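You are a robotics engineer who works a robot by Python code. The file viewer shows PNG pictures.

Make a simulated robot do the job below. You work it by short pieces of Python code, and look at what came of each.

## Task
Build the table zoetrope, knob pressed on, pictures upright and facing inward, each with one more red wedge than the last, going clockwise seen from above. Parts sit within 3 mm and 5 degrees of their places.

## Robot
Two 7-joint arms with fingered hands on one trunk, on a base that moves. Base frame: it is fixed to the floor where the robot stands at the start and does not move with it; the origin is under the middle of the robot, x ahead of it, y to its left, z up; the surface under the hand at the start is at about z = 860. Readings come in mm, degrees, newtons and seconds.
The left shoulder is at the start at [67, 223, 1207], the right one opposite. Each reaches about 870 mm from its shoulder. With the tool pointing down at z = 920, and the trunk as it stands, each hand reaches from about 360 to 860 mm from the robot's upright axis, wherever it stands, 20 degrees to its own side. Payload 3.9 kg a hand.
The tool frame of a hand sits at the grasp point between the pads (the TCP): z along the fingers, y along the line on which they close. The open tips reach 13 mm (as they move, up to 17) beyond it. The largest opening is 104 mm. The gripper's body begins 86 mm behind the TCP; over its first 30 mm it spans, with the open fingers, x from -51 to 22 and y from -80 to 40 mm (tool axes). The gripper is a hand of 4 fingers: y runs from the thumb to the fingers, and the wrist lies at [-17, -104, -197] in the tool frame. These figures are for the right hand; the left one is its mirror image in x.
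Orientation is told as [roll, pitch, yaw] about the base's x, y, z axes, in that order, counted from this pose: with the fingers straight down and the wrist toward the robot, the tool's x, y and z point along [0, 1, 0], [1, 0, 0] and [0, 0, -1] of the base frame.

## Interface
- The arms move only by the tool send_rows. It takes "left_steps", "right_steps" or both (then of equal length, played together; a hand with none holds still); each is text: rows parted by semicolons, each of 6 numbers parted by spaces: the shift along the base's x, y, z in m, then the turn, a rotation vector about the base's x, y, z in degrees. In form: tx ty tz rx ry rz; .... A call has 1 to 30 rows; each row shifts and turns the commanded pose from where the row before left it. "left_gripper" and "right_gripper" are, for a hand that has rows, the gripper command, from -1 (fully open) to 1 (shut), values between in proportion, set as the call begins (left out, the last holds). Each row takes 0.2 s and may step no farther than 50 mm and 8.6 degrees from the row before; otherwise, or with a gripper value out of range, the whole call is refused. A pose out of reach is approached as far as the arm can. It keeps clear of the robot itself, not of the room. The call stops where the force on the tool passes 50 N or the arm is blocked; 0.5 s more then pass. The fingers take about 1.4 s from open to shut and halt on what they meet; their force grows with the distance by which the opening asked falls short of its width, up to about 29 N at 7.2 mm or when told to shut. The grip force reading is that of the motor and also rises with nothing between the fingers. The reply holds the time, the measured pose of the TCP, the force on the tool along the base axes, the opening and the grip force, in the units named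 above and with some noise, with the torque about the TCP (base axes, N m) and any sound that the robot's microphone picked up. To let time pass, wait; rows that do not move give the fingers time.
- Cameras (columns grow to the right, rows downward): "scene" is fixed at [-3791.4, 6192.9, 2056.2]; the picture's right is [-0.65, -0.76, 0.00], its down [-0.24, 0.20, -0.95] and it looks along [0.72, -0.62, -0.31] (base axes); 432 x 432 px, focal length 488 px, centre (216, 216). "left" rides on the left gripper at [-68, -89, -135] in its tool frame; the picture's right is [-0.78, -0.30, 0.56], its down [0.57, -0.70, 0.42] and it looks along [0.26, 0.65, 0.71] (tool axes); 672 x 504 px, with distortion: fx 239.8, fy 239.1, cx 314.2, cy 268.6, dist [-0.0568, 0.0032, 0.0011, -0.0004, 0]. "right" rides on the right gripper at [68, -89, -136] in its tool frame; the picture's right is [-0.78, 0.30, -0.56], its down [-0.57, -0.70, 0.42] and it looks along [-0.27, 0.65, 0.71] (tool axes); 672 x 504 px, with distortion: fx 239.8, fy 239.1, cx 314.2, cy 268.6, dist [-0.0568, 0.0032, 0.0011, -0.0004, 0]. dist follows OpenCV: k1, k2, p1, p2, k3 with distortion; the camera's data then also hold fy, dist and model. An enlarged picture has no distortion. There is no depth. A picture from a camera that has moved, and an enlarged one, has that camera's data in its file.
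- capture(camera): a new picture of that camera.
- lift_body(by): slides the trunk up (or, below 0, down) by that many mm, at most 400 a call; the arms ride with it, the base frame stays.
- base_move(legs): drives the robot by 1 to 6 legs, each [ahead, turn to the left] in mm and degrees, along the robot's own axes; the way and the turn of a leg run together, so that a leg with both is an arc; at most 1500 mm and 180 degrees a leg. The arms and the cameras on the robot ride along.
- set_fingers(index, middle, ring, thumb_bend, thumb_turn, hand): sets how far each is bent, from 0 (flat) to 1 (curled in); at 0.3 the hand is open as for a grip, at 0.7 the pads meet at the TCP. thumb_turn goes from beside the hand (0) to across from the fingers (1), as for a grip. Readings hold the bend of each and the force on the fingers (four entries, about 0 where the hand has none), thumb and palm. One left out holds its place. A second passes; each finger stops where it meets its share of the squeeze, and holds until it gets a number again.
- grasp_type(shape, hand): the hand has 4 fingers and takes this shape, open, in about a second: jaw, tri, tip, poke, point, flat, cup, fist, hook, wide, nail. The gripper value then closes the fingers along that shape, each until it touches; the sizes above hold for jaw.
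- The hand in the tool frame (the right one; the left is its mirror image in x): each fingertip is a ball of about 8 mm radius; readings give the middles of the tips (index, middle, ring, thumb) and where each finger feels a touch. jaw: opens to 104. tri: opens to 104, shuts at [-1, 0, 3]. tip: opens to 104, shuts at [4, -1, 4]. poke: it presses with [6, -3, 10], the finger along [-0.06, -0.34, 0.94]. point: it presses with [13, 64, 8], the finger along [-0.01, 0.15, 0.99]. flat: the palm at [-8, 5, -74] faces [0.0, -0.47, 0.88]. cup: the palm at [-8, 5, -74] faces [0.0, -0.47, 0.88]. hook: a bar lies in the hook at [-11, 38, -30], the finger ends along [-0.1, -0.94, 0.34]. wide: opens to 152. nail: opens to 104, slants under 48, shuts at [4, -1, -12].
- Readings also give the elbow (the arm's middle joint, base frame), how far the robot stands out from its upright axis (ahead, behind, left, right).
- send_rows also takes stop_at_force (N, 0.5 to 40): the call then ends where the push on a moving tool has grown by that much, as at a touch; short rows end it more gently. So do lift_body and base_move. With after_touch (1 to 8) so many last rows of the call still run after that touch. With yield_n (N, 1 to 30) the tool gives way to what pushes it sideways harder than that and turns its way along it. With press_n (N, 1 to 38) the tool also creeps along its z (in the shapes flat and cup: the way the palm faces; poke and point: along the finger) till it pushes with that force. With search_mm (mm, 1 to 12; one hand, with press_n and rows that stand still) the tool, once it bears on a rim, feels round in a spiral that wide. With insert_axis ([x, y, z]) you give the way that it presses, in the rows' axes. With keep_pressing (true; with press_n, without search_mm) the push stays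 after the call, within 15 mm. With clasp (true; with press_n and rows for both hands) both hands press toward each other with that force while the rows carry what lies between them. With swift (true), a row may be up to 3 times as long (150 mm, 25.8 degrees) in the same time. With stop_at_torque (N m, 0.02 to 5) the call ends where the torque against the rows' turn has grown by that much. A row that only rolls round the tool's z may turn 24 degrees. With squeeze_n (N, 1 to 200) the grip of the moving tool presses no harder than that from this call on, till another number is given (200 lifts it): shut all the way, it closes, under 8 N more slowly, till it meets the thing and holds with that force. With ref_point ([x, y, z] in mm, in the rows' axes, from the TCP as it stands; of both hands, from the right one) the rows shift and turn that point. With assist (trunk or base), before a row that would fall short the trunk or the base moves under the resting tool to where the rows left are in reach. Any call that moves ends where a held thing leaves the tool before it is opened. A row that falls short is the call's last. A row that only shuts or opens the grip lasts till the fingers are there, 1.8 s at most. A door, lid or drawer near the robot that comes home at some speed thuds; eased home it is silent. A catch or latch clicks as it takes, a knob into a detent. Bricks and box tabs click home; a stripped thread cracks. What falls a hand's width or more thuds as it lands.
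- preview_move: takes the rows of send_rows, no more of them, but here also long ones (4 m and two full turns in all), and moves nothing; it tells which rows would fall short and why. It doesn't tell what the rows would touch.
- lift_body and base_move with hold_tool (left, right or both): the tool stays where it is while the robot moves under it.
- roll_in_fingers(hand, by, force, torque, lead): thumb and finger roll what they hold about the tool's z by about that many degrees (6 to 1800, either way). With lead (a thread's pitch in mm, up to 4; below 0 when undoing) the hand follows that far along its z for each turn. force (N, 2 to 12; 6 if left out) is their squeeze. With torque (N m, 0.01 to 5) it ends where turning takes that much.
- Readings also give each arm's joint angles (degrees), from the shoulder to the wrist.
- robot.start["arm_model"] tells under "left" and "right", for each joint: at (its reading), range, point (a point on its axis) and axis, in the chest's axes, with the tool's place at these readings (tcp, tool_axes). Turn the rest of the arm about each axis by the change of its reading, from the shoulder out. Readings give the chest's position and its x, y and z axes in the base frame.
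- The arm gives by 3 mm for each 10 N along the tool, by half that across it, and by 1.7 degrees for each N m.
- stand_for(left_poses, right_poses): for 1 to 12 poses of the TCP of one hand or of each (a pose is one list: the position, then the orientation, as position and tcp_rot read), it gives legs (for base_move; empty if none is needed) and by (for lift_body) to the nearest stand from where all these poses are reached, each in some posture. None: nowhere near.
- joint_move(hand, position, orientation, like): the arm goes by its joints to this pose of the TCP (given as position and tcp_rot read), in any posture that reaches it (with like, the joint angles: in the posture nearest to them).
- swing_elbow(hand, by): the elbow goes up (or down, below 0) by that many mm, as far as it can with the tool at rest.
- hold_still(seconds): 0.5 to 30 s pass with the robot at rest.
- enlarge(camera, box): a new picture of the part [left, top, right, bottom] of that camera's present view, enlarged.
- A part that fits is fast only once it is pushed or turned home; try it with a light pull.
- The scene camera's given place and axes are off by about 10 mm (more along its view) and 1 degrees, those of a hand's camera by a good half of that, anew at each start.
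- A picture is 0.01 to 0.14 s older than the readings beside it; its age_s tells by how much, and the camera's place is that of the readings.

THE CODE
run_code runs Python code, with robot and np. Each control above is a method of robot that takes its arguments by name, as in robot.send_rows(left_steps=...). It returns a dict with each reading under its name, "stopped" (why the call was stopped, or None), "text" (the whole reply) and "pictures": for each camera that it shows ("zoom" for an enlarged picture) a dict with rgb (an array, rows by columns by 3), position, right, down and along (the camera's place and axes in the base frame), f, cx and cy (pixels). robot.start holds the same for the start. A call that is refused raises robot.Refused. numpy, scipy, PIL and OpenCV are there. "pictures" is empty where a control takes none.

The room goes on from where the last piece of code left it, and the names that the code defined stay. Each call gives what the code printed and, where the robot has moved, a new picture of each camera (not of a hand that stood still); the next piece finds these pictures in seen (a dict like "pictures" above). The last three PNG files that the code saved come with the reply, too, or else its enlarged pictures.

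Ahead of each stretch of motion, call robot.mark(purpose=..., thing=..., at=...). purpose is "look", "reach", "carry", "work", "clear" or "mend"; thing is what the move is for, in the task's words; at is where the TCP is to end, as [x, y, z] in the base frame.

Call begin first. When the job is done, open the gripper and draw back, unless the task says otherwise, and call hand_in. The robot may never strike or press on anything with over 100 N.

Request:
begin()

```text
The code runs in /workdir/runs/start0.
t: 0.0
left_position: [350.2, 471.6, 1179.4]
left_tcp_rot: [0.0, -0.1, 0.0]
left_force: [0.2, 0.0, 0.1]
left_ft_torque: [-0.02, 0.01, 0.0]
left_opening: 103.9
left_grip_force: 0.0
left_shape: jaw
left_bend: [0.3, 0.3, 0.3, 0.3, 0.98]
left_finger forces: [0.0, 0.0, 0.0, 0.0, 0.1, 0.0]
left_fingertips: [[-12.2, 59.5, 2.9], [11.1, 60.4, 4.2], [34.7, 60.2, -0.3], [0.6, -59.7, 0.5]]
left_joint angles: [-7.3, 58.6, 59.4, 133.3, 81.9, -112.2, 15.2]
left_elbow: [56.9, 485.2, 1076.5]
right_position: [604.6, 45.9, 1183.0]
right_tcp_rot: [0.1, -0.1, 0.0]
right_force: [0.2, 0.3, 0.4]
right_ft_torque: [0.01, 0.01, 0.01]
right_opening: 103.7
right_grip_force: 0.0
right_shape: jaw
right_bend: [0.3, 0.3, 0.3, 0.3, 0.98]
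right_finger forces: [0.1, 0.0, 0.0, 0.0, 0.1, 0.0]
right_fingertips: [[12.2, 59.4, 2.8], [-11.2, 59.8, 4.3], [-35.3, 59.1, -0.7], [-0.8, -59.9, 1.5]]
right_joint angles: [66.9, -10.6, -14.7, 85.0, -4.0, -114.9, 34.9]
right_elbow: [332.3, -105.9, 1105.0]
trunk travel left (down, up): [-659.0, 281.0]
robot x, y, heading: [0.1, -1.3, -0.1]
stands out: [682.0, 235.0, 550.0, 302.0]
chest position: [0.8, 0.3, 1205.7]
chest axes: [[1.0, 0.0, -0.0002], [0.0, 1.0, -0.0002], [0.0002, 0.0002, 1.0]]
at 0 s; pictures: scene, right, left
```

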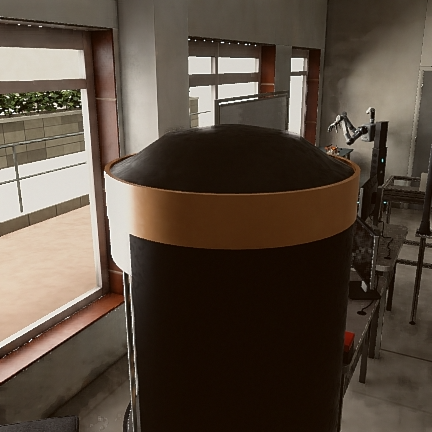

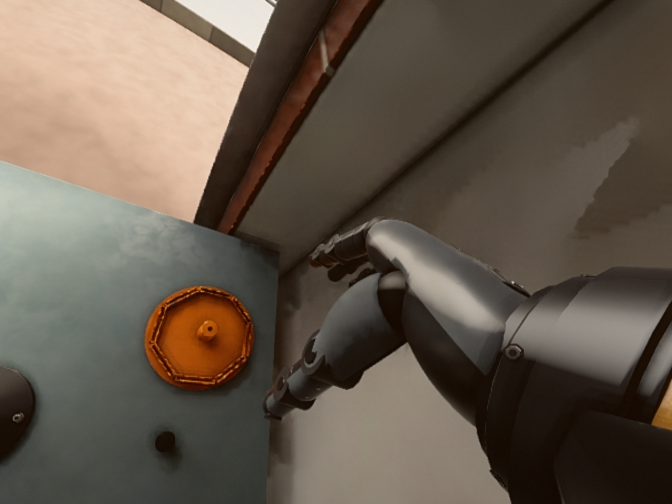

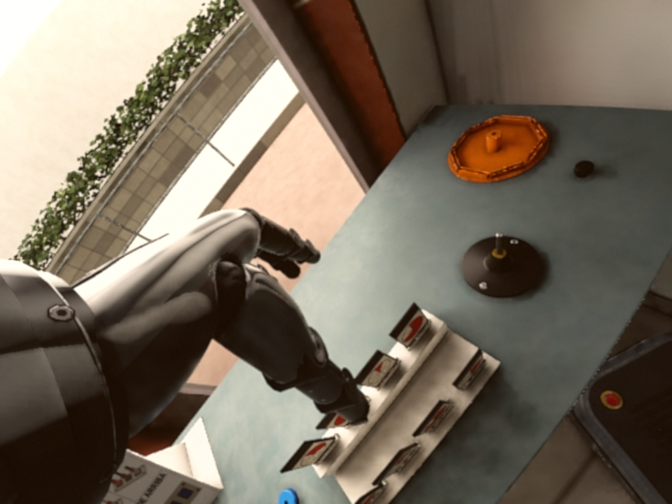

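```python
import json
s=robot.start
print(s.keys())
for k,v in s['pictures'].items():
    print(k,{a:(b if a!='rgb' else b.shape) for a,b in v.items()})
print(s['arm_model'])
from PIL import Image
def save(p,name): Image.fromarray(p['rgb']).save(name)
for i,(c,b) in enumerate([('left',[420,80,620,230]),('left',[430,200,590,320]),('left',[260,290,520,500])]):
    r=robot.enlarge(camera=c,box=b)
    z=r['pictures']['zoom']
    print({a:(b if a!='rgb' else b.shape) for a,b in z.items()})
```

```text
dict_keys(['stopped', 'text', 't', 'left_position', 'left_tcp_rot', 'left_force', 'left_ft_torque', 'left_opening', 'left_grip_force', 'left_shape', 'left_bend', 'left_finger forces', 'left_fingertips', 'left_joint angles', 'left_elbow', 'right_position', 'right_tcp_rot', 'right_force', 'right_ft_torque', 'right_opening', 'right_grip_force', 'right_shape', 'right_bend', 'right_finger forces', 'right_fingertips', 'right_joint angles', 'right_elbow', 'trunk travel left (down, up)', 'robot x, y, heading', 'stands out', 'chest position', 'chest axes', 'pictures', 'arm_model'])
scene {'position': array([-3791.4,  6192.9,  2056.2]), 'right': array([-0.6489, -0.7609,  0.    ]), 'down': array([-0.2378,  0.2028, -0.9499]), 'along': array([ 0.7228, -0.6164, -0.3126]), 'f': 487.6, 'cx': 216.0, 'cy': 216.0, 'age_s': 0.033, 'rgb': (432, 432, 3)}
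right {'position': array([ 515.8,  113.7, 1318.4]), 'right': array([ 0.2968, -0.7757,  0.5569]), 'down': array([-0.701 , -0.573 , -0.4245]), 'along': array([ 0.6485, -0.2644, -0.7139]), 'f': 239.8, 'cx': 314.2, 'cy': 268.6, 'fy': 239.1, 'dist': array([-0.0568,  0.0032,  0.0011, -0.0004,  0.    ]), 'model': 'radial', 'age_s': 0.032, 'rgb': (504, 672, 3)}
left {'position': array([ 260.3,  402.6, 1314.4]), 'right': array([-0.2963, -0.7754, -0.5576]), 'down': array([-0.7007,  0.5732, -0.4248]), 'along': array([ 0.649 ,  0.2649, -0.7132]), 'f': 239.8, 'cx': 314.2, 'cy': 268.6, 'fy': 239.1, 'dist': array([-0.0568,  0.0032,  0.0011, -0.0004,  0.    ]), 'model': 'radial', 'age_s': 0.024, 'rgb': (504, 672, 3)}
{'left': {'at': [-7.28, 58.58, 59.37, 133.34, 81.92, -112.24, 15.25], 'range': [[-66.0, 170.0], [-23.0, 147.0], [-147.0, 147.0], [2.0, 144.0], [-164.0, 164.0], [-115.0, 115.0], [-172.0, 172.0]], 'point': [[69.8, 153.3, 0.1], [67.2, 222.8, 0.3], [59.0, 296.6, -44.4], [56.9, 483.0, -128.8], [119.6, 484.5, -34.7], [245.0, 487.4, 169.6], [278.1, 487.5, 125.7]], 'axis': [[0.0, -0.9553, -0.2957], [0.992, 0.0375, -0.1209], [0.095, -0.8517, 0.5154], [0.8109, -0.2341, -0.5364], [-0.4852, 0.2435, -0.8398], [-0.21, -0.9648, -0.1584], [-0.602, 0.0, 0.7985]], 'slides': [False, False, False, False, False, False, False], 'tcp': [349.5, 470.7, -26.9], 'tool_axes': [[0.0, 1.0, 0.0001], [1.0, 0.0, 0.0002], [0.0002, 0.0001, -1.0]]}, 'right': {'at': [66.92, -10.55, -14.66, 85.02, -4.04, -114.93, 34.88], 'range': [[-66.0, 170.0], [-23.0, 147.0], [-147.0, 147.0], [2.0, 144.0], [-164.0, 164.0], [-115.0, 115.0], [-172.0, 172.0]], 'point': [[69.8, -153.8, 0.0], [88.7, -219.6, 12.0], [159.4, -189.9, -28.7], [332.3, -106.0, -98.9], [392.8, -40.6, -29.4], [499.8, 29.0, 173.6], [532.9, 29.0, 129.7]], 'axis':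 [[0.0, -0.9554, 0.2953], [-0.3919, -0.2717, -0.879], [0.8143, 0.3422, -0.4688], [0.5134, -0.8014, 0.3067], [0.3404, 0.5183, 0.7845], [0.4566, -0.8205, 0.344], [0.6019, 0.0001, -0.7986]], 'slides': [False, False, False, False, False, False, False], 'tcp': [604.3, 45.9, -22.9], 'tool_axes': [[0.0, 1.0, 0.0002], [1.0, 0.0, 0.0001], [0.0001, 0.0002, -1.0]]}}
{'position': array([ 260.3,  402.6, 1314.4]), 'right': array([-0.2963, -0.7754, -0.5576]), 'down': array([-0.7007,  0.5732, -0.4248]), 'along': array([ 0.649 ,  0.2649, -0.7132]), 'f': 638.1, 'cx': -285.7, 'cy': 602.1, 'age_s': 0.024, 'rgb': (506, 672, 3)}
{'position': array([ 260.3,  402.6, 1314.4]), 'right': array([-0.2963, -0.7754, -0.5576]), 'down': array([-0.7007,  0.5732, -0.4248]), 'along': array([ 0.649 ,  0.2649, -0.7132]), 'f': 869.0, 'cx': -425.7, 'cy': 289.2, 'age_s': 0.024, 'rgb': (506, 672, 3)}
{'position': array([ 260.3,  402.6, 1314.4]), 'right': array([-0.2963, -0.7754, -0.5576]), 'down': array([-0.7007,  0.5732, -0.4248]), 'along': array([ 0.649 ,  0.2649, -0.7132]), 'f': 512.7, 'cx': 151.8, 'cy': -46.0, 'age_s': 0.024, 'rgb': (506, 672, 3)}
at 0 s; pictures: 002_zoom.png, 003_zoom.png, 004_zoom.png
```

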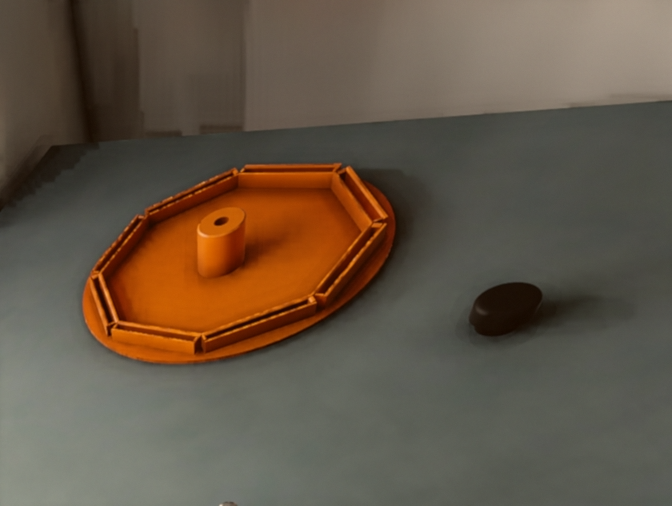

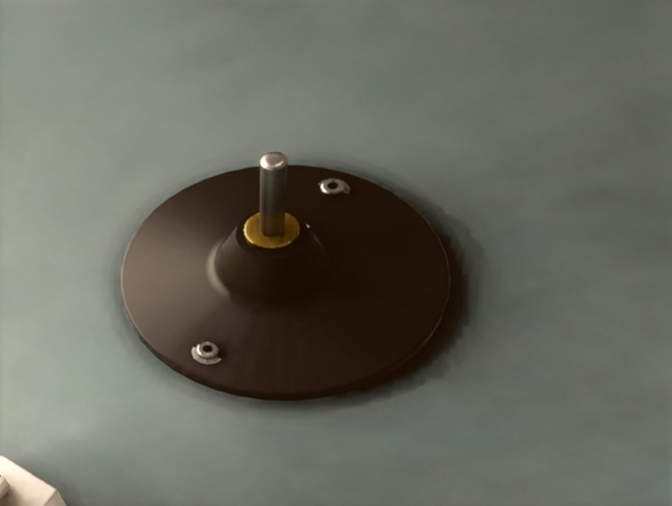

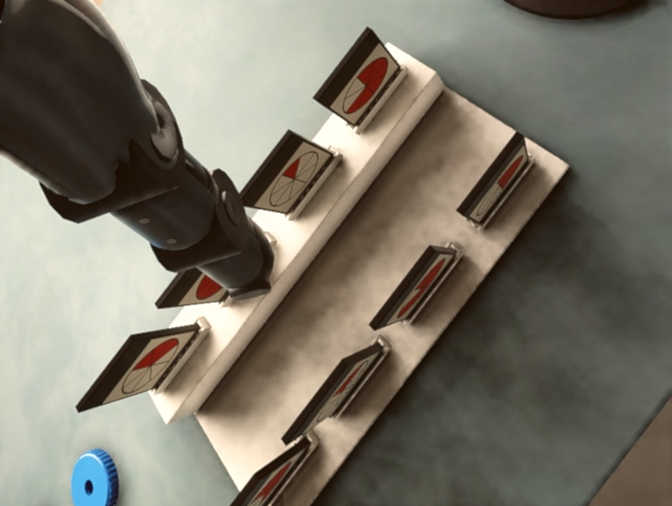

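```python
Z={}
for i,(c,b) in enumerate([('right',[130,270,280,400]),('left',[100,400,320,504]),('scene',[300,90,420,210])]):
    r=robot.enlarge(camera=c,box=b)
    z=r['pictures']['zoom'];Z[i]=z
    print({a:(b if a!='rgb' else b.shape) for a,b in z.items()})
```

```text
{'position': array([ 515.8,  113.7, 1318.4]), 'right': array([ 0.2968, -0.7757,  0.5569]), 'down': array([-0.701 , -0.573 , -0.4245]), 'along': array([ 0.6485, -0.2644, -0.7139]), 'f': 882.7, 'cx': 756.3, 'cy': -4.7, 'age_s': 0.032, 'rgb': (506, 672, 3)}
{'position': array([ 260.3,  402.6, 1314.4]), 'right': array([-0.2963, -0.7754, -0.5576]), 'down': array([-0.7007,  0.5732, -0.4248]), 'along': array([ 0.649 ,  0.2649, -0.7132]), 'f': 655.6, 'cx': 654.7, 'cy': -290.7, 'age_s': 0.024, 'rgb': (506, 672, 3)}
{'position': array([-3791.4,  6192.9,  2056.2]), 'right': array([-0.6489, -0.7609,  0.    ]), 'down': array([-0.2378,  0.2028, -0.9499]), 'along': array([ 0.7228, -0.6164, -0.3126]), 'f': 1755.5, 'cx': -302.4, 'cy': 453.6, 'age_s': 0.033, 'rgb': (432, 432, 3)}
at 0 s; pictures: 005_zoom.png, 006_zoom.png, 007_zoom.png
```

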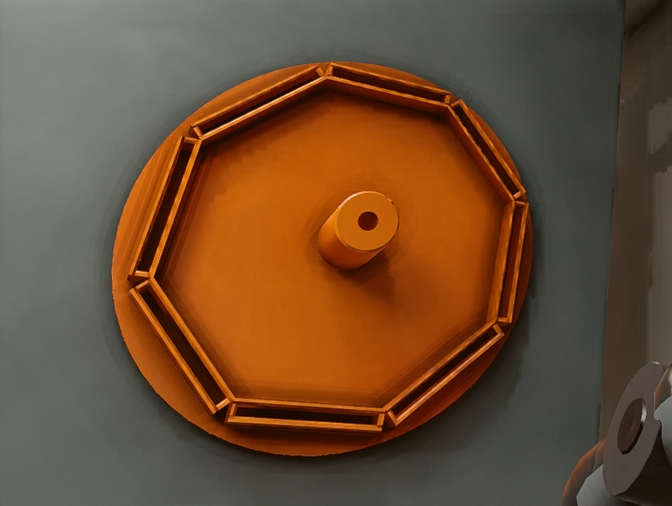

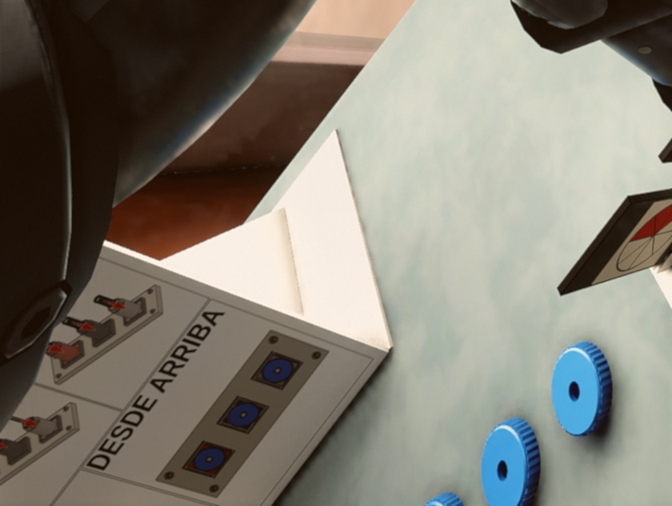

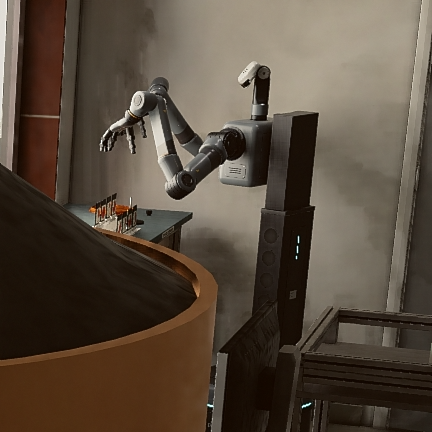

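```python
import cv2
from scipy.spatial.transform import Rotation as Rot
np.set_printoptions(precision=1,suppress=True,linewidth=160)
def Kof(p): return np.array([[p['f'],0,p['cx']],[0,p.get('fy',p['f']),p['cy']],[0,0,1.]])
def Rof(p):
    R=np.array([p['right'],p['down'],p['along']],float)
    U,S,Vt=np.linalg.svd(R); return U@Vt
def ray(p,uv):
    uv=np.array(uv,float).reshape(-1,1,2)
    d=p.get('dist',None)
    n=cv2.undistortPointsIter(uv,Kof(p),np.zeros(5) if d is None else np.array(d,float),None,None,(cv2.TERM_CRITERIA_COUNT,50,0)).reshape(-1,2)
    v=np.c_[n,np.ones(len(n))]@Rof(p)
    v/=np.linalg.norm(v,axis=1)[:,None]
    return v if len(v)>1 else v[0]
def onz(p,uv,z):
    v=ray(p,uv);o=np.array(p['position'],float)
    t=(z-o[2])/v[...,2]
    return o+v*np.array(t)[...,None]
def proj(p,X):
    X=np.array(X,float);sh=X.shape
    c=(X.reshape(-1,3)-p['position'])@Rof(p).T
    x=c[:,0]/c[:,2];y=c[:,1]/c[:,2]
    d=p.get('dist',None)
    if d is not None:
        r2=x*x+y*y;k=1+d[0]*r2+d[1]*r2*r2
        x,y=x*k+2*d[2]*x*y+d[3]*(r2+2*x*x),y*k+d[2]*(r2+2*y*y)+2*d[3]*x*y
    return np.c_[p['f']*x+p['cx'],p.get('fy',p['f'])*y+p['cy']].reshape(sh[:-1]+(2,))
def tri(obs):
    A=np.zeros((3,3));b=np.zeros(3)
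    for p,uv in obs:
        v=ray(p,uv);M=np.eye(3)-np.outer(v,v);A+=M;b+=M@p['position']
    X=np.linalg.solve(A,b)
    res=[np.linalg.norm((np.eye(3)-np.outer(ray(p,uv),ray(p,uv)))@(X-p['position'])) for p,uv in obs]
    return X,np.array(res)
def zoom(c,b): return robot.enlarge(camera=c,box=[int(round(x)) for x in b])['pictures']['zoom']
def zoomat(c,P,X,half):
    uv=proj(P,X)
    return zoom(c,[uv[0]-half*4/3,uv[1]-half,uv[0]+half*4/3,uv[1]+half])
def rect(p,O,ex,ey,w,h,s):
    # picture of plane: O centre, ex to the right, ey down, s px/mm
    u,v=np.meshgrid((np.arange(int(w*s))+.5)/s-w/2,(np.arange(int(h*s))+.5)/s-h/2)
    X=np.array(O,float)+u[...,None]*np.array(ex,float)+v[...,None]*np.array(ey,float)
    m=proj(p,X).astype(np.float32)
    return cv2.remap(p['rgb'],m[...,0],m[...,1],cv2.INTER_CUBIC)
P0=s['pictures']
zl1=zoom('left',[420,80,620,230]); zl2=zoom('left',[430,200,590,320]); zl3=zoom('left',[260,290,520,500]); zr1=Z[0]
print('hub top',tri([(zl1,(221,221)),(zr1,(368,220))]))
print('knob',tri([(P0['left'],(584.5,167)),(P0['right'],(165,440))]))
print('screw',tri([(zl2,(334,186)),(P0['right'],(18,418))]))
for nm,a,b in [('c1',(241,168),(519,200)),('c2',(340,165),(503,327)),('c3',(386,220),(386,420)),('c4',(316,297),(225,408)),('c5',(199,340),(142,279)),('c6',(110,324),(191,135))]:
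    print(nm,tri([(zl1,a),(zr1,b)]))
top=rect(P0['left'],[560,200,860],[0,-1,0],[-1,0,0],900,600,1.2)
Image.fromarray(top).save('a.png')
top=rect(P0['right'],[560,200,860],[0,-1,0],[-1,0,0],900,600,1.2)
Image.fromarray(top).save('b.png')
```

```text
hub top (array([646.9,  84.6, 898.4]), array([3.1, 3.1]))
knob (array([488.1,  50.3, 871. ]), array([4.9, 4.9]))
screw (array([447.5, 216.8, 865.5]), array([3.2, 3.2]))
c1 (array([699.8,  25. , 876.2]), array([3.2, 3.2]))
c2 (array([642.3,   1.8, 875.3]), array([2.6, 2.6]))
c3 (array([584.3,  27.3, 871.9]), array([5., 5.]))
c4 (array([564.1,  88.1, 871.6]), array([3.3, 3.3]))
c5 (array([592.3, 145. , 868.9]), array([2.8, 2.8]))
c6 (array([650.6, 168.2, 873.4]), array([1.4, 1.4]))
at 0 s; pictures: a.png, b.png
```

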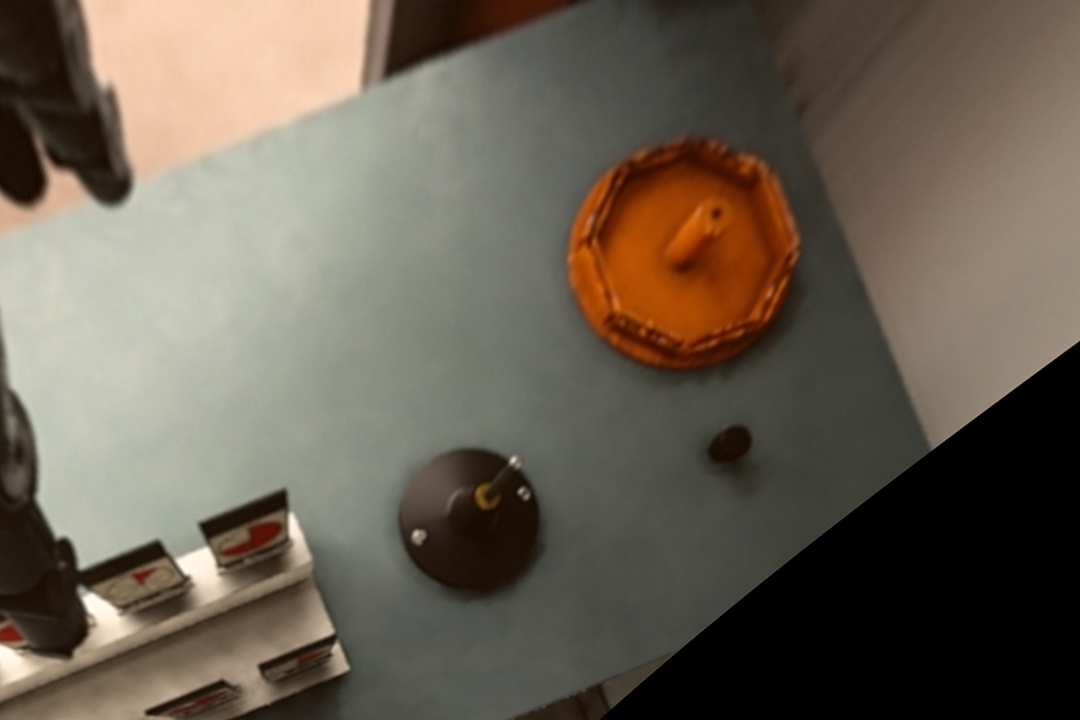

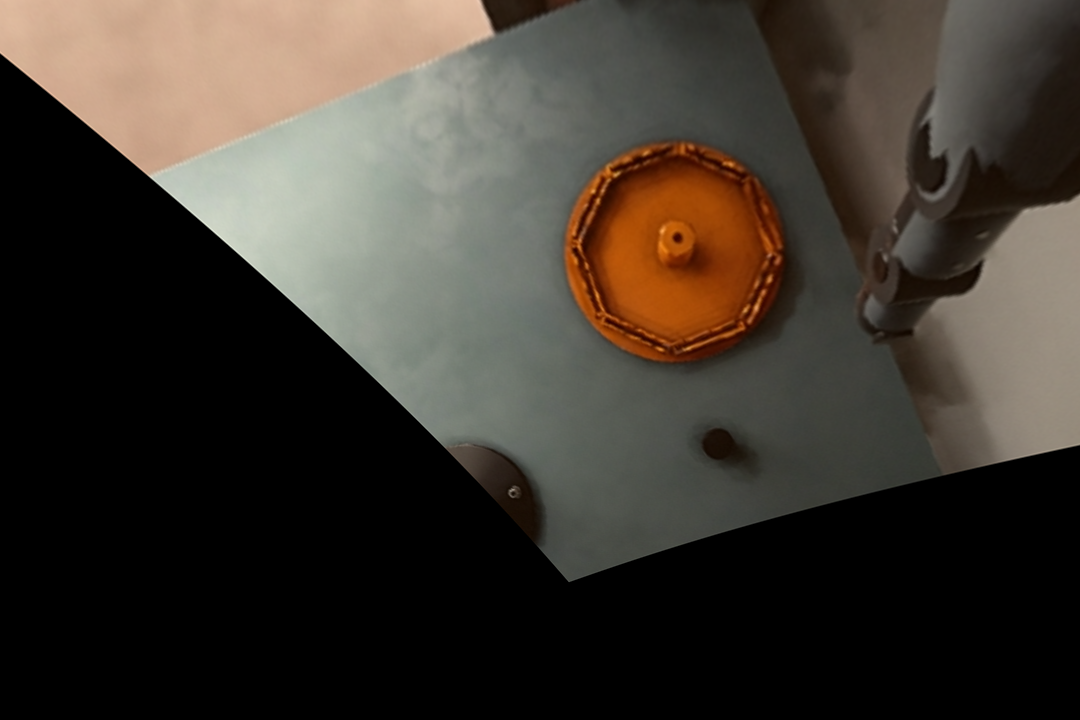

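```python
def sheet(ims,cols,name,sc=1.0):
    ims=[cv2.resize(i,None,fx=sc,fy=sc,interpolation=cv2.INTER_AREA) if sc!=1 else i for i in ims]
    h=max(i.shape[0] for i in ims);w=max(i.shape[1] for i in ims)
    rows=(len(ims)+cols-1)//cols
    out=np.zeros((rows*h,cols*w,3),np.uint8)
    for k,i in enumerate(ims): out[(k//cols)*h:(k//cols)*h+i.shape[0],(k%cols)*w:(k%cols)*w+i.shape[1]]=i
    Image.fromarray(out).save(name)
def gam(im,g=0.6): return (255*(im/255.)**g).astype(np.uint8)
cz=[]
for c in [(410,327),(378,371),(335,420),(308,455),(470,370),(433,418),(398,462),(368,490)]:
    cz.append(zoom('left',[c[0]-44,min(c[1]-33,438),c[0]+44,min(c[1]+33,504)]))
sheet([z['rgb'] for z in cz[:4]],2,'a.png')
sheet([z['rgb'] for z in cz[4:]],2,'b.png')
k1=zoom('left',[560,150,608,186]);k2=zoom('right',[141,424,189,460]);k3=zoom('left',[470,225,530,270]);k4=zoom('right',[180,310,236,352])
sheet([gam(k['rgb']) for k in (k1,k2,k3,k4)],2,'c.png')
print([ (round(k['f']),k['rgb'].shape) for k in cz+[k1,k2,k3,k4]])
```

```text
[(1755, (506, 672, 3)), (1734, (506, 672, 3)), (1691, (506, 672, 3)), (1634, (506, 672, 3)), (1627, (506, 672, 3)), (1600, (506, 672, 3)), (1543, (506, 672, 3)), (1557, (506, 672, 3)), (2438, (506, 672, 3)), (2731, (506, 672, 3)), (2378, (506, 672, 3)), (2731, (506, 672, 3))]
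at 0 s; pictures: a.png, b.png, c.png
```

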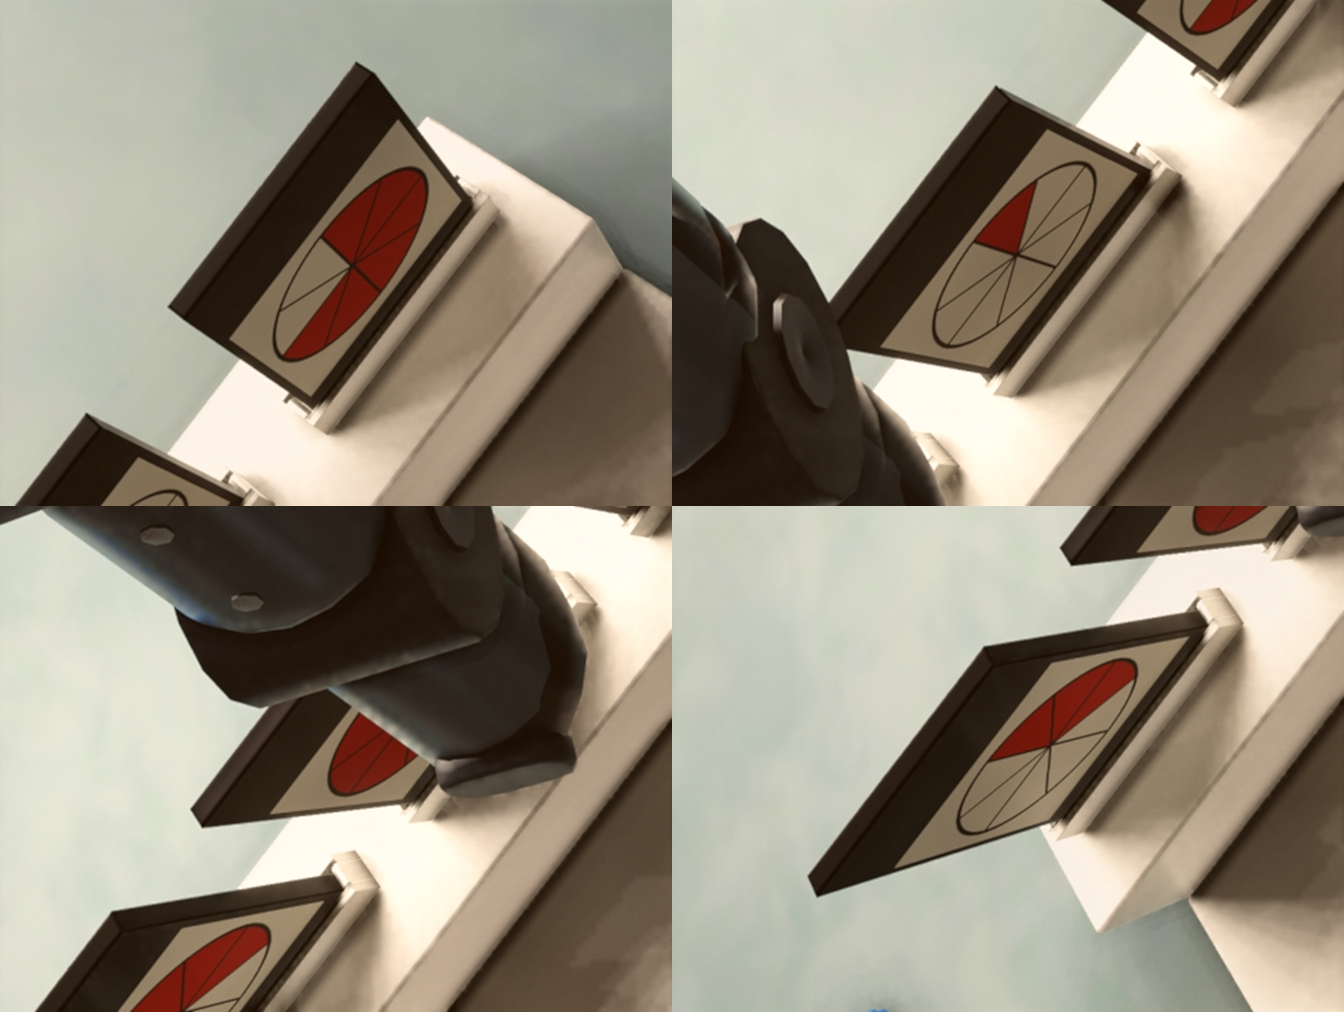

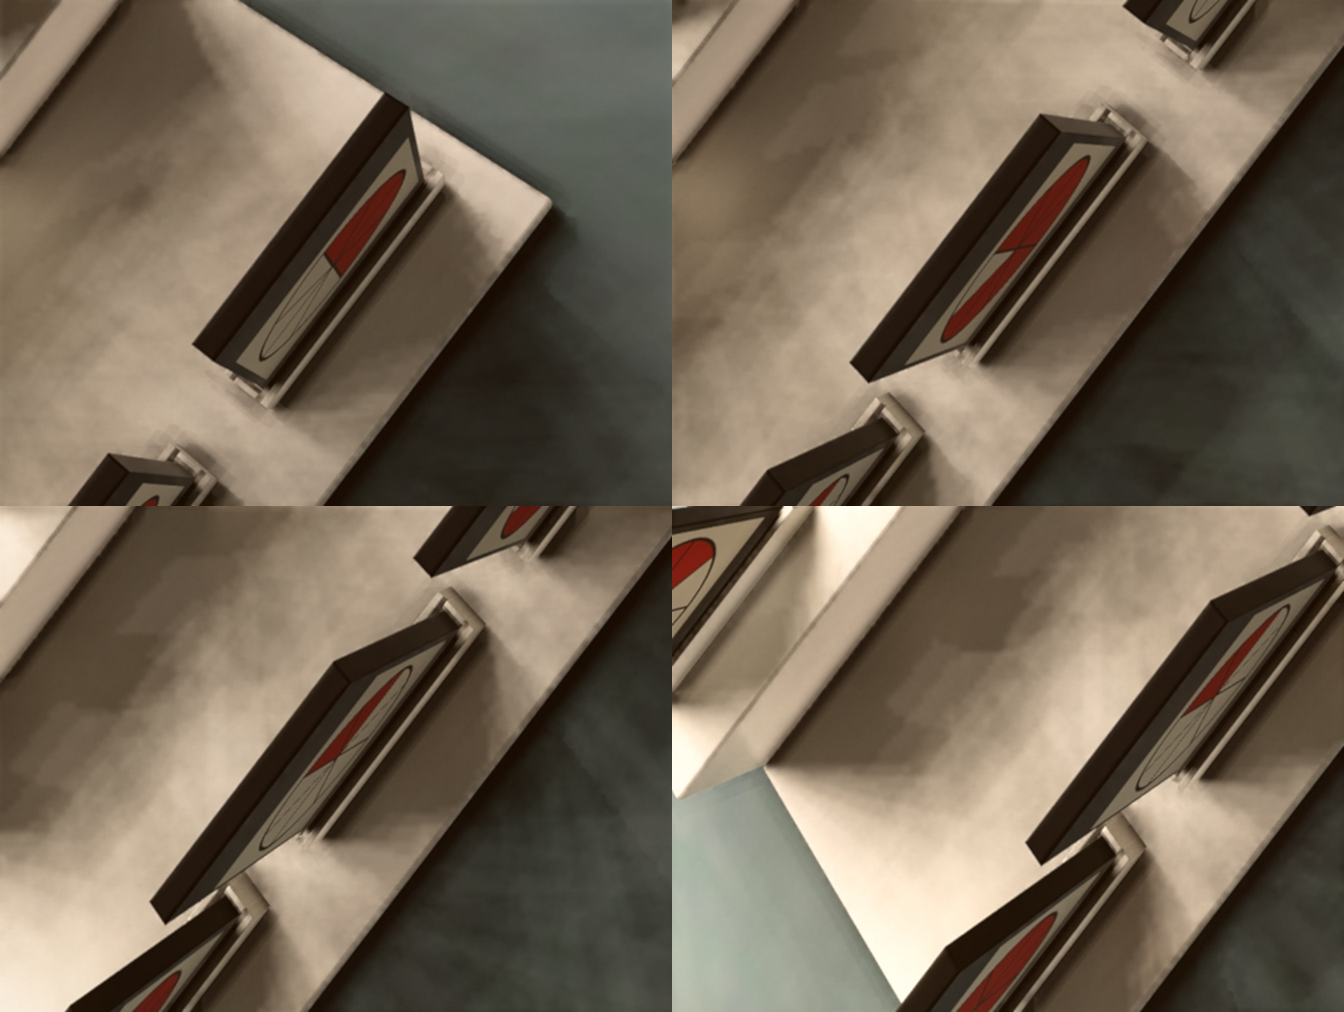

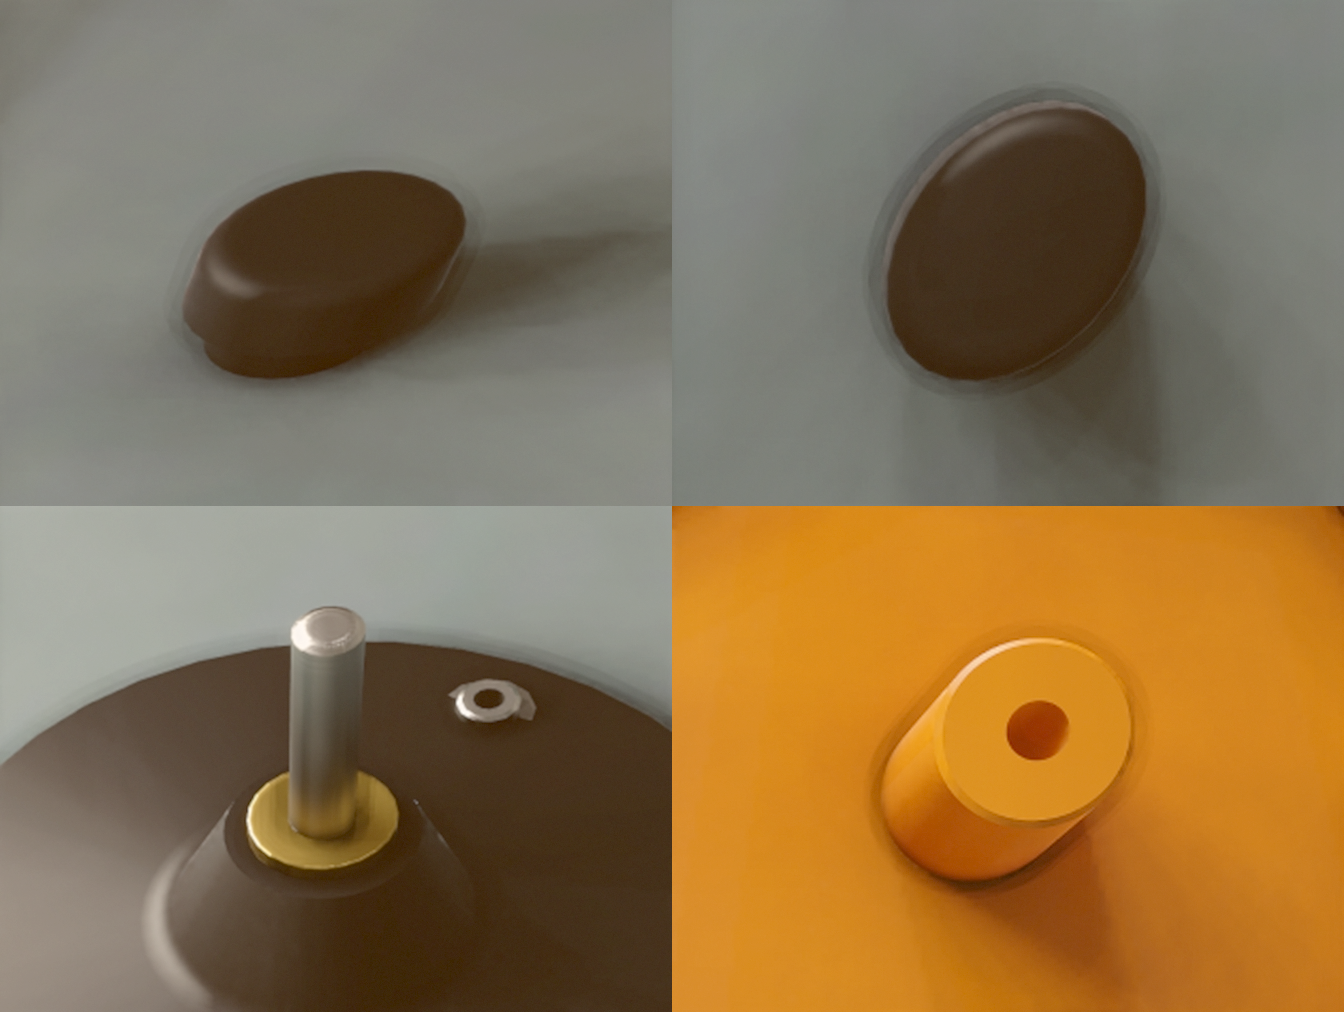

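```python
def vert(p,uv,xy):
    v=ray(p,uv);o=p['position'];t=np.dot(np.array(xy)-o[:2],v[:2])/np.dot(v[:2],v[:2]);return o+t*v
def circ(P):
    A=np.c_[2*P[:,:2],np.ones(len(P))];x=np.linalg.lstsq(A,(P[:,:2]**2).sum(1),rcond=None)[0];r=np.sqrt(x[2]+x[0]**2+x[1]**2)
    return x[:2],r,np.linalg.norm(P[:,:2]-x[:2],axis=1)-r
e=[(121,283),(160,202),(240,167),(330,168),(420,212),(450,283),(400,360),(290,394),(170,362)]
c,r,res=circ(onz(zl2,e,864));print('base',c,r,res)
print('spindle top',vert(k3,(328,122),c),'washer',vert(k3,(323,312),c))
w=vert(k3,(323,312),c)[2]
print('washer d',np.linalg.norm(onz(k3,(248,312),w)-onz(k3,(398,312),w)),'spindle d',np.linalg.norm(onz(k3,(290,305),w)-onz(k3,(357,305),w)))
print('hub',circ(onz(k4,[(263,230),(362,133),(461,215),(370,320),(288,292),(430,155)],898)))
print('bore',circ(onz(k4,[(334,228),(366,195),(397,222),(365,254)],898)))
print('knob',circ(onz(k2,[(215,285),(300,380),(473,190),(385,102),(430,305),(260,165)],871)))
print('disc',circ(onz(zr1,[(113,275),(350,62),(533,240),(300,455),(160,395),(200,110),(480,385)],863)))
# cards: top front corners, foot front corners
for z in (880,890,900):
    print(z,onz(cz[0],[(472,208),(312,405)],z))
print(onz(zl3,[(572,167),(443,87)],862))
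for z in (920,930,940):
    print(z,onz(cz[4],[(408,108),(215,362),(388,92),(193,343)],z))
print(onz(cz[4],[(426,185),(264,388)],872))
```

```text
base [426.6 259.3] 57.431425059132295 [-0.5  0.4  0.2 -0.4  0.   0.2 -0.2  0.1  0.1]
spindle top [426.5 259.1 959.8] washer [426.4 259.  905.3]
washer d 17.805447769178095 spindle d 7.959442258751777
hub (array([649. ,  86.4]), np.float64(13.442783295988239), array([-0. ,  0. , -0.1,  0.1, -0. ,  0. ]))
bore (array([649.3,  86.4]), np.float64(4.257060436923277), array([ 0., -0.,  0., -0.]))
knob (array([490.5,  52.4]), np.float64(12.879603348965182), array([-0.4,  0.2, -0.1, -0. , -0. ,  0.3]))
disc (array([648.5,  85.4]), np.float64(90.99015996435271), array([ 0.2,  0.2, -1. , -0.8, -0.1,  0.1,  1.5]))
880 [[400.3 409.2 880. ]
 [379.9 463.8 880. ]]
890 [[397.1 409.1 890. ]
 [377.1 462.3 890. ]]
900 [[393.9 408.9 900. ]
 [374.4 460.9 900. ]]
[[299.  358.1 862. ]
 [378.9 391.9 862. ]]
920 [[318.  373.4 920. ]
 [294.9 429.8 920. ]
 [321.8 374.3 920. ]
 [299.1 431.2 920. ]]
930 [[316.6 374.1 930. ]
 [294.1 429.1 930. ]
 [320.3 375.  930. ]
 [298.1 430.5 930. ]]
940 [[315.1 374.8 940. ]
 [293.2 428.4 940. ]
 [318.7 375.8 940. ]
 [297.1 429.8 940. ]]
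[[311.3 376.8 872. ]
 [291.5 427.7 872. ]]
at 0 s; pictures: none, as the robot has not moved
```

```python
from scipy.optimize import least_squares
AM=s['arm_model']
R0=np.array([[0,1,0],[1,0,0],[0,0,-1.]]).T
def Rtool(rpy): return Rot.from_euler('xyz',rpy,degrees=True).as_matrix()@R0
def rpy_of(R): return Rot.from_matrix(R@R0.T).as_euler('xyz',degrees=True)
def fk(h,q,full=False):
    m=AM[h];R=np.eye(3);t=np.zeros(3);pts=[];axs=[]
    for i in range(7):
        a=np.array(m['axis'][i]);a=a/np.linalg.norm(a);p=np.array(m['point'][i])
        pts.append(R@p+t);axs.append(R@a)
        Ri=Rot.from_rotvec(a*np.radians(q[i]-m['at'][i])).as_matrix()
        t=R@(p-Ri@p)+t;R=R@Ri
    P=R@np.array(m['tcp'])+t;RR=R@np.array(m['tool_axes']).T
    return (P,RR,np.array(pts),np.array(axs)) if full else (P,RR)
def ik(h,P,R,q0,it=60):
    rg=np.array(AM[h]['range']);q=np.array(q0,float)
    for _ in range(it):
        p,r,pts,axs=fk(h,q,True)
        e=np.r_[(P-p)/200,Rot.from_matrix(R@r.T).as_rotvec()]
        J=np.r_[np.cross(axs,p-pts).T/200,axs.T]
        free=np.ones(7,bool)
        for _2 in range(3):
            Jf=J*free
            dq=Jf.T@np.linalg.solve(Jf@Jf.T+1e-3*np.eye(6),e)
            bad=((q<=rg[:,0]+3.01)&(dq<0))|((q>=rg[:,1]-3.01)&(dq>0))
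            if not (bad&free).any():break
            free&=~bad
        dq=np.degrees(dq);dq*=min(1,20/max(1e-9,abs(dq).max()))
        q=np.clip(q+dq,rg[:,0]+3,rg[:,1]-3)
        if np.linalg.norm(e)<2e-3:break
    return q,np.linalg.norm(e),pts
C=np.array([427,259.])
for h in ('left','right'):
  for ch in (1206,1330):
    print(h,'chest z',ch)
    for sgn in (1,-1):
        q=np.array(AM[h]['at'])
        for k in range(0,9):
            yaw=23+sgn*22.5*k
            P=np.r_[C+78*np.array([np.cos(np.radians(yaw)),np.sin(np.radians(yaw))]),985-ch]
            q,e,pts=ik(h,P,Rtool([0,0,yaw]),q)
            print('  ',yaw,round(e,3),q.round(),pts[3]+[0,0,ch])
            if e>0.05:break
```

```text
left chest z 1206
   23.0 0.0 [ 15.  79. -25. 138.  39. -84.  80.] [ 138.6  500.3 1148.8]
   45.5 0.002 [  17.   76.  -27.  138.   37. -100.   99.] [ 147.8  495.  1135.9]
   68.0 0.0 [  24.   79.  -33.  138.   46. -112.  122.] [ 161.5  496.2 1157.8]
   90.5 0.0 [  50.   90.  -59.  140.   68. -112.  153.] [ 180.9  494.3 1236.2]
   113.0 0.097 [  59.   92.  -65.  138.   86. -112.  169.] [ 181.1  491.8 1257.6]
   23.0 0.0 [ 15.  79. -25. 138.  39. -84.  80.] [ 138.6  500.3 1148.8]
   0.5 0.0 [ 14.  81. -23. 137.  45. -69.  61.] [ 133.8  503.4 1160.3]
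   -22.0 0.0 [ 15.  83. -23. 136.  58. -58.  38.] [ 134.6  505.1 1173. ]
   -44.5 0.0 [ 18.  85. -23. 135.  77. -53.  10.] [ 140.7  505.  1183.2]
   -67.0 0.0 [ 22.  83. -22. 133.  96. -57. -18.] [ 150.5  502.4 1180.7]
   -89.5 0.0 [ 25.  80. -22. 131. 109. -68. -42.] [ 162.4  498.  1170.4]
   -112.0 0.002 [ 27.  77. -22. 129. 117. -81. -61.] [ 174.5  492.8 1162.1]
   -134.5 0.001 [ 30.  75. -24. 128. 121. -94. -77.] [ 185.2  488.1 1157.2]
   -157.0 0.001 [  32.   74.  -26.  128.  122. -107.  -94.] [ 193.2  484.5 1155.4]
left chest z 1330
   23.0 0.0 [ -2.  43. -22. 124.   7. -82.  60.] [  89.3  413.4 1111.6]
   45.5 0.001 [ -1.  38. -22. 123.  -2. -95.  75.] [  90.2  390.8 1093.8]
   68.0 0.001 [  -1.   31.  -21.  121.   -9. -109.   89.] [  94.5  364.4 1077.5]
   90.5 0.0 [  -1.   -0.   -6.  113.  -40. -112.   81.] [  96.7  218.2 1040.8]
   113.0 0.001 [   4.  -20.    7.  109.  -61. -112.   87.] [ 117.8  126.6 1059.9]
   135.5 0.237 [  -4.  -20.    2.  112.  -58. -112.  108.] [  82.   125.4 1056.7]
   23.0 0.0 [ -2.  43. -22. 124.   7. -82.  60.] [  89.3  413.4 1111.6]
   0.5 0.001 [ -1.  49. -23. 125.  20. -70.  44.] [  93.2  434.8 1132.7]
   -22.0 0.001 [  1.  56. -24. 126.  36. -60.  24.] [ 103.4  455.7 1159.3]
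   -44.5 0.0 [  6.  63. -27. 127.  56. -54.   1.] [ 119.6  472.9 1190. ]
   -67.0 0.0 [ 11.  67. -29. 126.  76. -55. -25.] [ 137.3  480.8 1212.9]
   -89.5 0.0 [ 16.  68. -31. 124.  92. -64. -49.] [ 152.3  480.6 1221.4]
   -112.0 0.002 [ 19.  68. -33. 123. 100. -75. -68.] [ 165.6  477.9 1224.9]
   -134.5 0.002 [ 23.  67. -36. 122. 104. -87. -86.] [ 177.2  475.2 1228.3]
   -157.0 0.001 [  26.   67.  -39.  122.  103.  -99. -103.] [ 186.5  473.2 1232.8]
right chest z 1206
   23.0 0.0 [ 57. -20. -51.  70.   7. -87.  51.] [ 278.8  -66.1 1060.3]
   45.5 0.0 [ 58. -19. -50.  72.  19. -79.  32.] [ 285.3  -71.3 1063.4]
   68.0 0.0 [ 60. -18. -49.  72.  33. -75.  10.] [ 291.6  -72.8 1070.4]
   90.5 0.0 [ 63. -18. -47.  71.  49. -76. -12.] [ 297.6  -70.8 1081.2]
   113.0 0.002 [ 66. -18. -45.  67.  64. -81. -34.] [ 302.1  -65.3 1094.8]
   135.5 0.002 [ 70. -19. -43.  63.  75. -90. -54.] [ 304.5  -57.1 1110.2]
   158.0 0.001 [  74.  -20.  -43.   59.   83. -101.  -72.] [ 305.1  -48.3 1125.4]
   180.5 0.001 [  78.  -20.  -46.   55.   91. -111.  -91.] [ 307.8  -43.  1142.6]
   203.0 0.001 [  92.  -14.  -63.   54.  111. -111. -112.] [ 323.1  -45.7 1194.6]
   23.0 0.0 [ 57. -20. -51.  70.   7. -87.  51.] [ 278.8  -66.1 1060.3]
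   0.5 0.0 [ 59. -20. -53.  69.   3. -98.  72.] [ 281.5  -63.8 1066. ]
   -22.0 0.002 [  62.  -20.  -55.   67.    5. -111.   92.] [ 286.3  -60.  1076.6]
   -44.5 0.0 [  91.   -5.  -79.   74.   62. -112.  137.] [ 346.4  -82.8 1195.8]
   -67.0 0.001 [ 102.   -6.  -85.   70.   87. -112.  161.] [ 338.1  -65.1 1242. ]
   -89.5 0.0 [ 131.  -15. -110.   60.  138.  -96.  169.] [ 266.5   -2.2 1323.1]
   -112.0 0.19 [ 134.  -20. -120.   50.  161. -100.  169.] [ 248.4   14.9 1315. ]
right chest z 1330
   23.0 0.0 [ 47. -20. -59.  60.   1. -72.  55.] [ 251.8  -75.2 1148.4]
   45.5 0.0 [ 49. -18. -59.  62.  14. -64.  33.] [ 261.1  -80.7 1152.7]
   68.0 0.0 [ 52. -17. -59.  63.  32. -60.   9.] [ 272.2  -82.6 1162.2]
   90.5 0.0 [ 56. -17. -58.  61.  51. -61. -17.] [ 282.6  -79.6 1176.4]
   113.0 0.0 [ 60. -18. -57.  57.  67. -67. -42.] [ 288.7  -70.4 1192.8]
   135.5 0.0 [ 65. -20. -56.  51.  78. -77. -65.] [ 290.5  -56.7 1210.5]
   158.0 0.001 [ 75. -20. -64.  45.  97. -84. -85.] [ 299.7  -44.4 1244.6]
   180.5 0.013 [  86.  -20.  -78.   42.  117.  -89. -106.] [ 303.   -31.1 1281.2]
   203.0 0.062 [  83.  -20.  -74.   44.  105. -101. -122.] [ 302.6  -25.3 1298.5]
   23.0 0.0 [ 47. -20. -59.  60.   1. -72.  55.] [ 251.8  -75.2 1148.4]
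   0.5 0.0 [ 49. -20. -62.  59.  -1. -84.  77.] [ 256.   -72.8 1154.1]
   -22.0 0.0 [ 53. -20. -65.  57.   4. -97.  99.] [ 264.5  -68.4 1166.1]
   -44.5 0.0 [  59.  -20.  -70.   55.   18. -109.  122.] [ 275.6  -62.1 1184.4]
   -67.0 0.0 [  77.  -16.  -84.   58.   59. -112.  155.] [ 310.3  -57.2 1245.8]
   -89.5 0.097 [  84.  -20.  -86.   47.   80. -112.  169.] [ 301.6  -34.6 1268.4]
at 0 s; pictures: none, as the robot has not moved
```

```python
from scipy.spatial.transform import Slerp
ST={'r':s}
def upd(r):
    ST['r']=r;return r
def pose(h,r=None):
    r=r or ST['r'];return np.array(r[h+'_position'],float),Rtool(r[h+'_tcp_rot'])
CMD={h:pose(h) for h in ('left','right')}
def path(P,R,way,v=40,w=7.5,blend=25,ease=True,n=None):
    Ps=[np.array(P,float)]+[np.array(a,float) for a,b in way];Rs=[R]+[b for a,b in way]
    rv=[np.zeros(3)]
    X=[]
    for p,r in zip(Ps,Rs):
        X.append(np.r_[p,np.degrees(Rot.from_matrix(r@R.T).as_rotvec())])
    X=np.array(X);D=[X[0]]
    sc=np.r_[[1/v]*3,[1/w]*3]
    def cost(d): return max(np.linalg.norm(d[:3])/v,np.linalg.norm(d[3:])/w)
    for i in range(1,len(X)-1):
        a,b=X[i-1]-X[i],X[i+1]-X[i]
        fa=min(.5,blend/max(np.linalg.norm(a[:3]),1e-6));fb=min(.5,blend/max(np.linalg.norm(b[:3]),1e-6))
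        for t in np.linspace(0,1,12): D.append(X[i]+a*fa*(1-t)**2+b*fb*t**2)
    D.append(X[-1]);D=np.array(D)
    L=np.r_[0,np.cumsum([cost(d)+1e-9 for d in np.diff(D,axis=0)])]
    if n is None:
        n=max(1,int(np.ceil(L[-1]+(1.0 if ease and L[-1]>1 else 0))))
    wt=np.ones(n)
    if ease and n>2: wt[0]=wt[-1]=.5
    ss=np.r_[0,np.cumsum(wt)]/wt.sum()*L[-1]
    Y=np.array([np.interp(ss,L,D[:,k]) for k in range(6)]).T
    return [(y[:3],Rot.from_rotvec(np.radians(y[3:])).as_matrix()@R) for y in Y]
def rows_of(ps):
    out=[]
    for (p,r),(p2,r2) in zip(ps[:-1],ps[1:]):
        out.append(np.r_[(p2-p)/1000,np.degrees(Rot.from_matrix(r2@r.T).as_rotvec())])
    return out
def txt(rows): return '; '.join(' '.join('%.5f'%x for x in r) for r in rows)
def show(r,h):
    print('t',r['t'],'stopped',r['stopped'],'|',h,r[h+'_position'],r[h+'_tcp_rot'],'F',r[h+'_force'],'T',r[h+'_ft_torque'],'open',r[h+'_opening'],'grip',r[h+'_grip_force'],'ff',r[h+'_finger forces'])
    print('   tips',r[h+'_fingertips'],'q',r[h+'_joint angles'],'chest',r['chest position'])
    ks=[l for l in r['text'].split('\n') if not any(l.startswith(k) for k in ('t:','left_','right_','trunk travel','robot x','stands out','chest '))]
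    ks+=[l for l in r['text'].split('\n') if l.startswith(h) and l.split(':')[0] not in s]
    print('   ',ks)
def go(h,way,grip=None,v=40,w=7.5,blend=25,ease=True,n=None,still=0,quiet=False,**kw):
    ps=path(*CMD[h],way,v,w,blend,ease,n)
    rows=rows_of(ps)+[np.zeros(6)]*still
    a={h+'_steps':txt(rows)}
    if grip is not None:a[h+'_gripper']=float(grip)
    r=upd(robot.send_rows(**a,**kw))
    CMD[h]=ps[-1] if not r['stopped'] else pose(h)
    if not quiet: show(r,h);print('   rows',len(rows),'cmd',CMD[h][0],rpy_of(CMD[h][1]))
    return r
def prev(h,way,start=None):
    ps=[start or CMD[h]]+[(np.array(a,float),b) for a,b in way]
    r=robot.preview_move(**{h+'_steps':txt(rows_of(ps))});print(r['text'])
def gval(op): return float(np.clip(1-2*op/104.,-1,1))
Y=lambda y:Rtool([0,0,y])
prev('right',[([635,65,1100],Y(45)),([648,86,1000],Y(85)),([648,86,885],Y(85)),([648,86,1000],Y(85)),([427,259,1000],Y(85)),([427,259,930],Y(85)),([427,259,1000],Y(85)),([490,52,1000],Y(85)),([490,52,872],Y(85))])
```

```text
every row is in reach
right fingertips at the last pose, as now bent (base frame): [[483.0, 112.0, 869.0], [506.0, 111.0, 868.0], [530.0, 108.0, 872.0], [485.0, -8.0, 871.0]]
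at 0 s; pictures: scene
```

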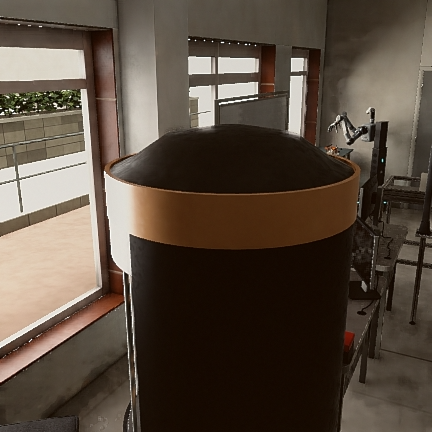

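```python
import time
VIEWS=[]
def ring(c,r,z,n=24):
    a=np.linspace(0,2*np.pi,n,endpoint=False);return np.c_[c[0]+r*np.cos(a),c[1]+r*np.sin(a),np.full(n,z)]
def snap(cam,groups,tag='',minh=42,maxh=75):
    p=robot.capture(camera=cam)['pictures'][cam]
    V={'cam':cam,'full':p,'z':[],'tag':tag,'r':ST['r'],'id':len(VIEWS)}
    for G in groups:
        G=np.array(G,float).reshape(-1,3)
        c=(G-p['position'])@Rof(p).T
        G=G[(c[:,2]>20)&(np.hypot(c[:,0],c[:,1])<2.2*c[:,2])]
        if not len(G):continue
        uv=proj(p,G);uv=uv[(uv[:,0]>0)&(uv[:,0]<672)&(uv[:,1]>0)&(uv[:,1]<504)]
        if not len(uv):continue
        lo=uv.min(0)-10;hi=uv.max(0)+10
        nx=int(np.ceil((hi[0]-lo[0])/(maxh*8/3)));ny=int(np.ceil((hi[1]-lo[1])/(maxh*2)))
        hw=(hi[0]-lo[0])/nx/2;hh=(hi[1]-lo[1])/ny/2
        hf=max(minh,hh+3,(hw+3)*.75)
        for i in range(nx):
            for j in range(ny):
                cx=lo[0]+(2*i+1)*hw;cy=lo[1]+(2*j+1)*hh
                if not ((abs(uv[:,0]-cx)<hw+8)&(abs(uv[:,1]-cy)<hh+8)).any():continue
                cx=np.clip(cx,hf*4/3,672-hf*4/3);cy=np.clip(cy,hf,504-hf)
                V['z'].append(zoom(cam,[cx-hf*4/3,cy-hf,cx+hf*4/3,cy+hf]))
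    VIEWS.append(V);print('view',V['id'],cam,tag,len(V['z']),'zooms',[int(z['f']) for z in V['z']],p['position'])
    return V
gD=np.r_[ring((648,86),92,865),ring((648,86),40,870),ring((648,86),13,900)]
gK=ring((490,52),14,870);gB=np.r_[ring((427,259),58,864),ring((427,259),4,960)];gS=np.r_[ring((427,259),10,905),ring((427,259),4,960)]
t0=time.time()
snap('right',[gD,gK,gB],'start',maxh=50);snap('left',[gD,gK,gB],'start',minh=30,maxh=50)
print(time.time()-t0)
sheet([z['rgb'] for z in VIEWS[0]['z']],3,'a.png',.6)
```

```text
view 0 right start 5 zooms [1121, 1091, 1184, 1067, 1019] [ 515.8  113.7 1318.4]
view 1 left start 3 zooms [1062, 1473, 1173] [ 260.3  402.6 1314.4]
6.520639657974243
at 0 s; pictures: a.png
```

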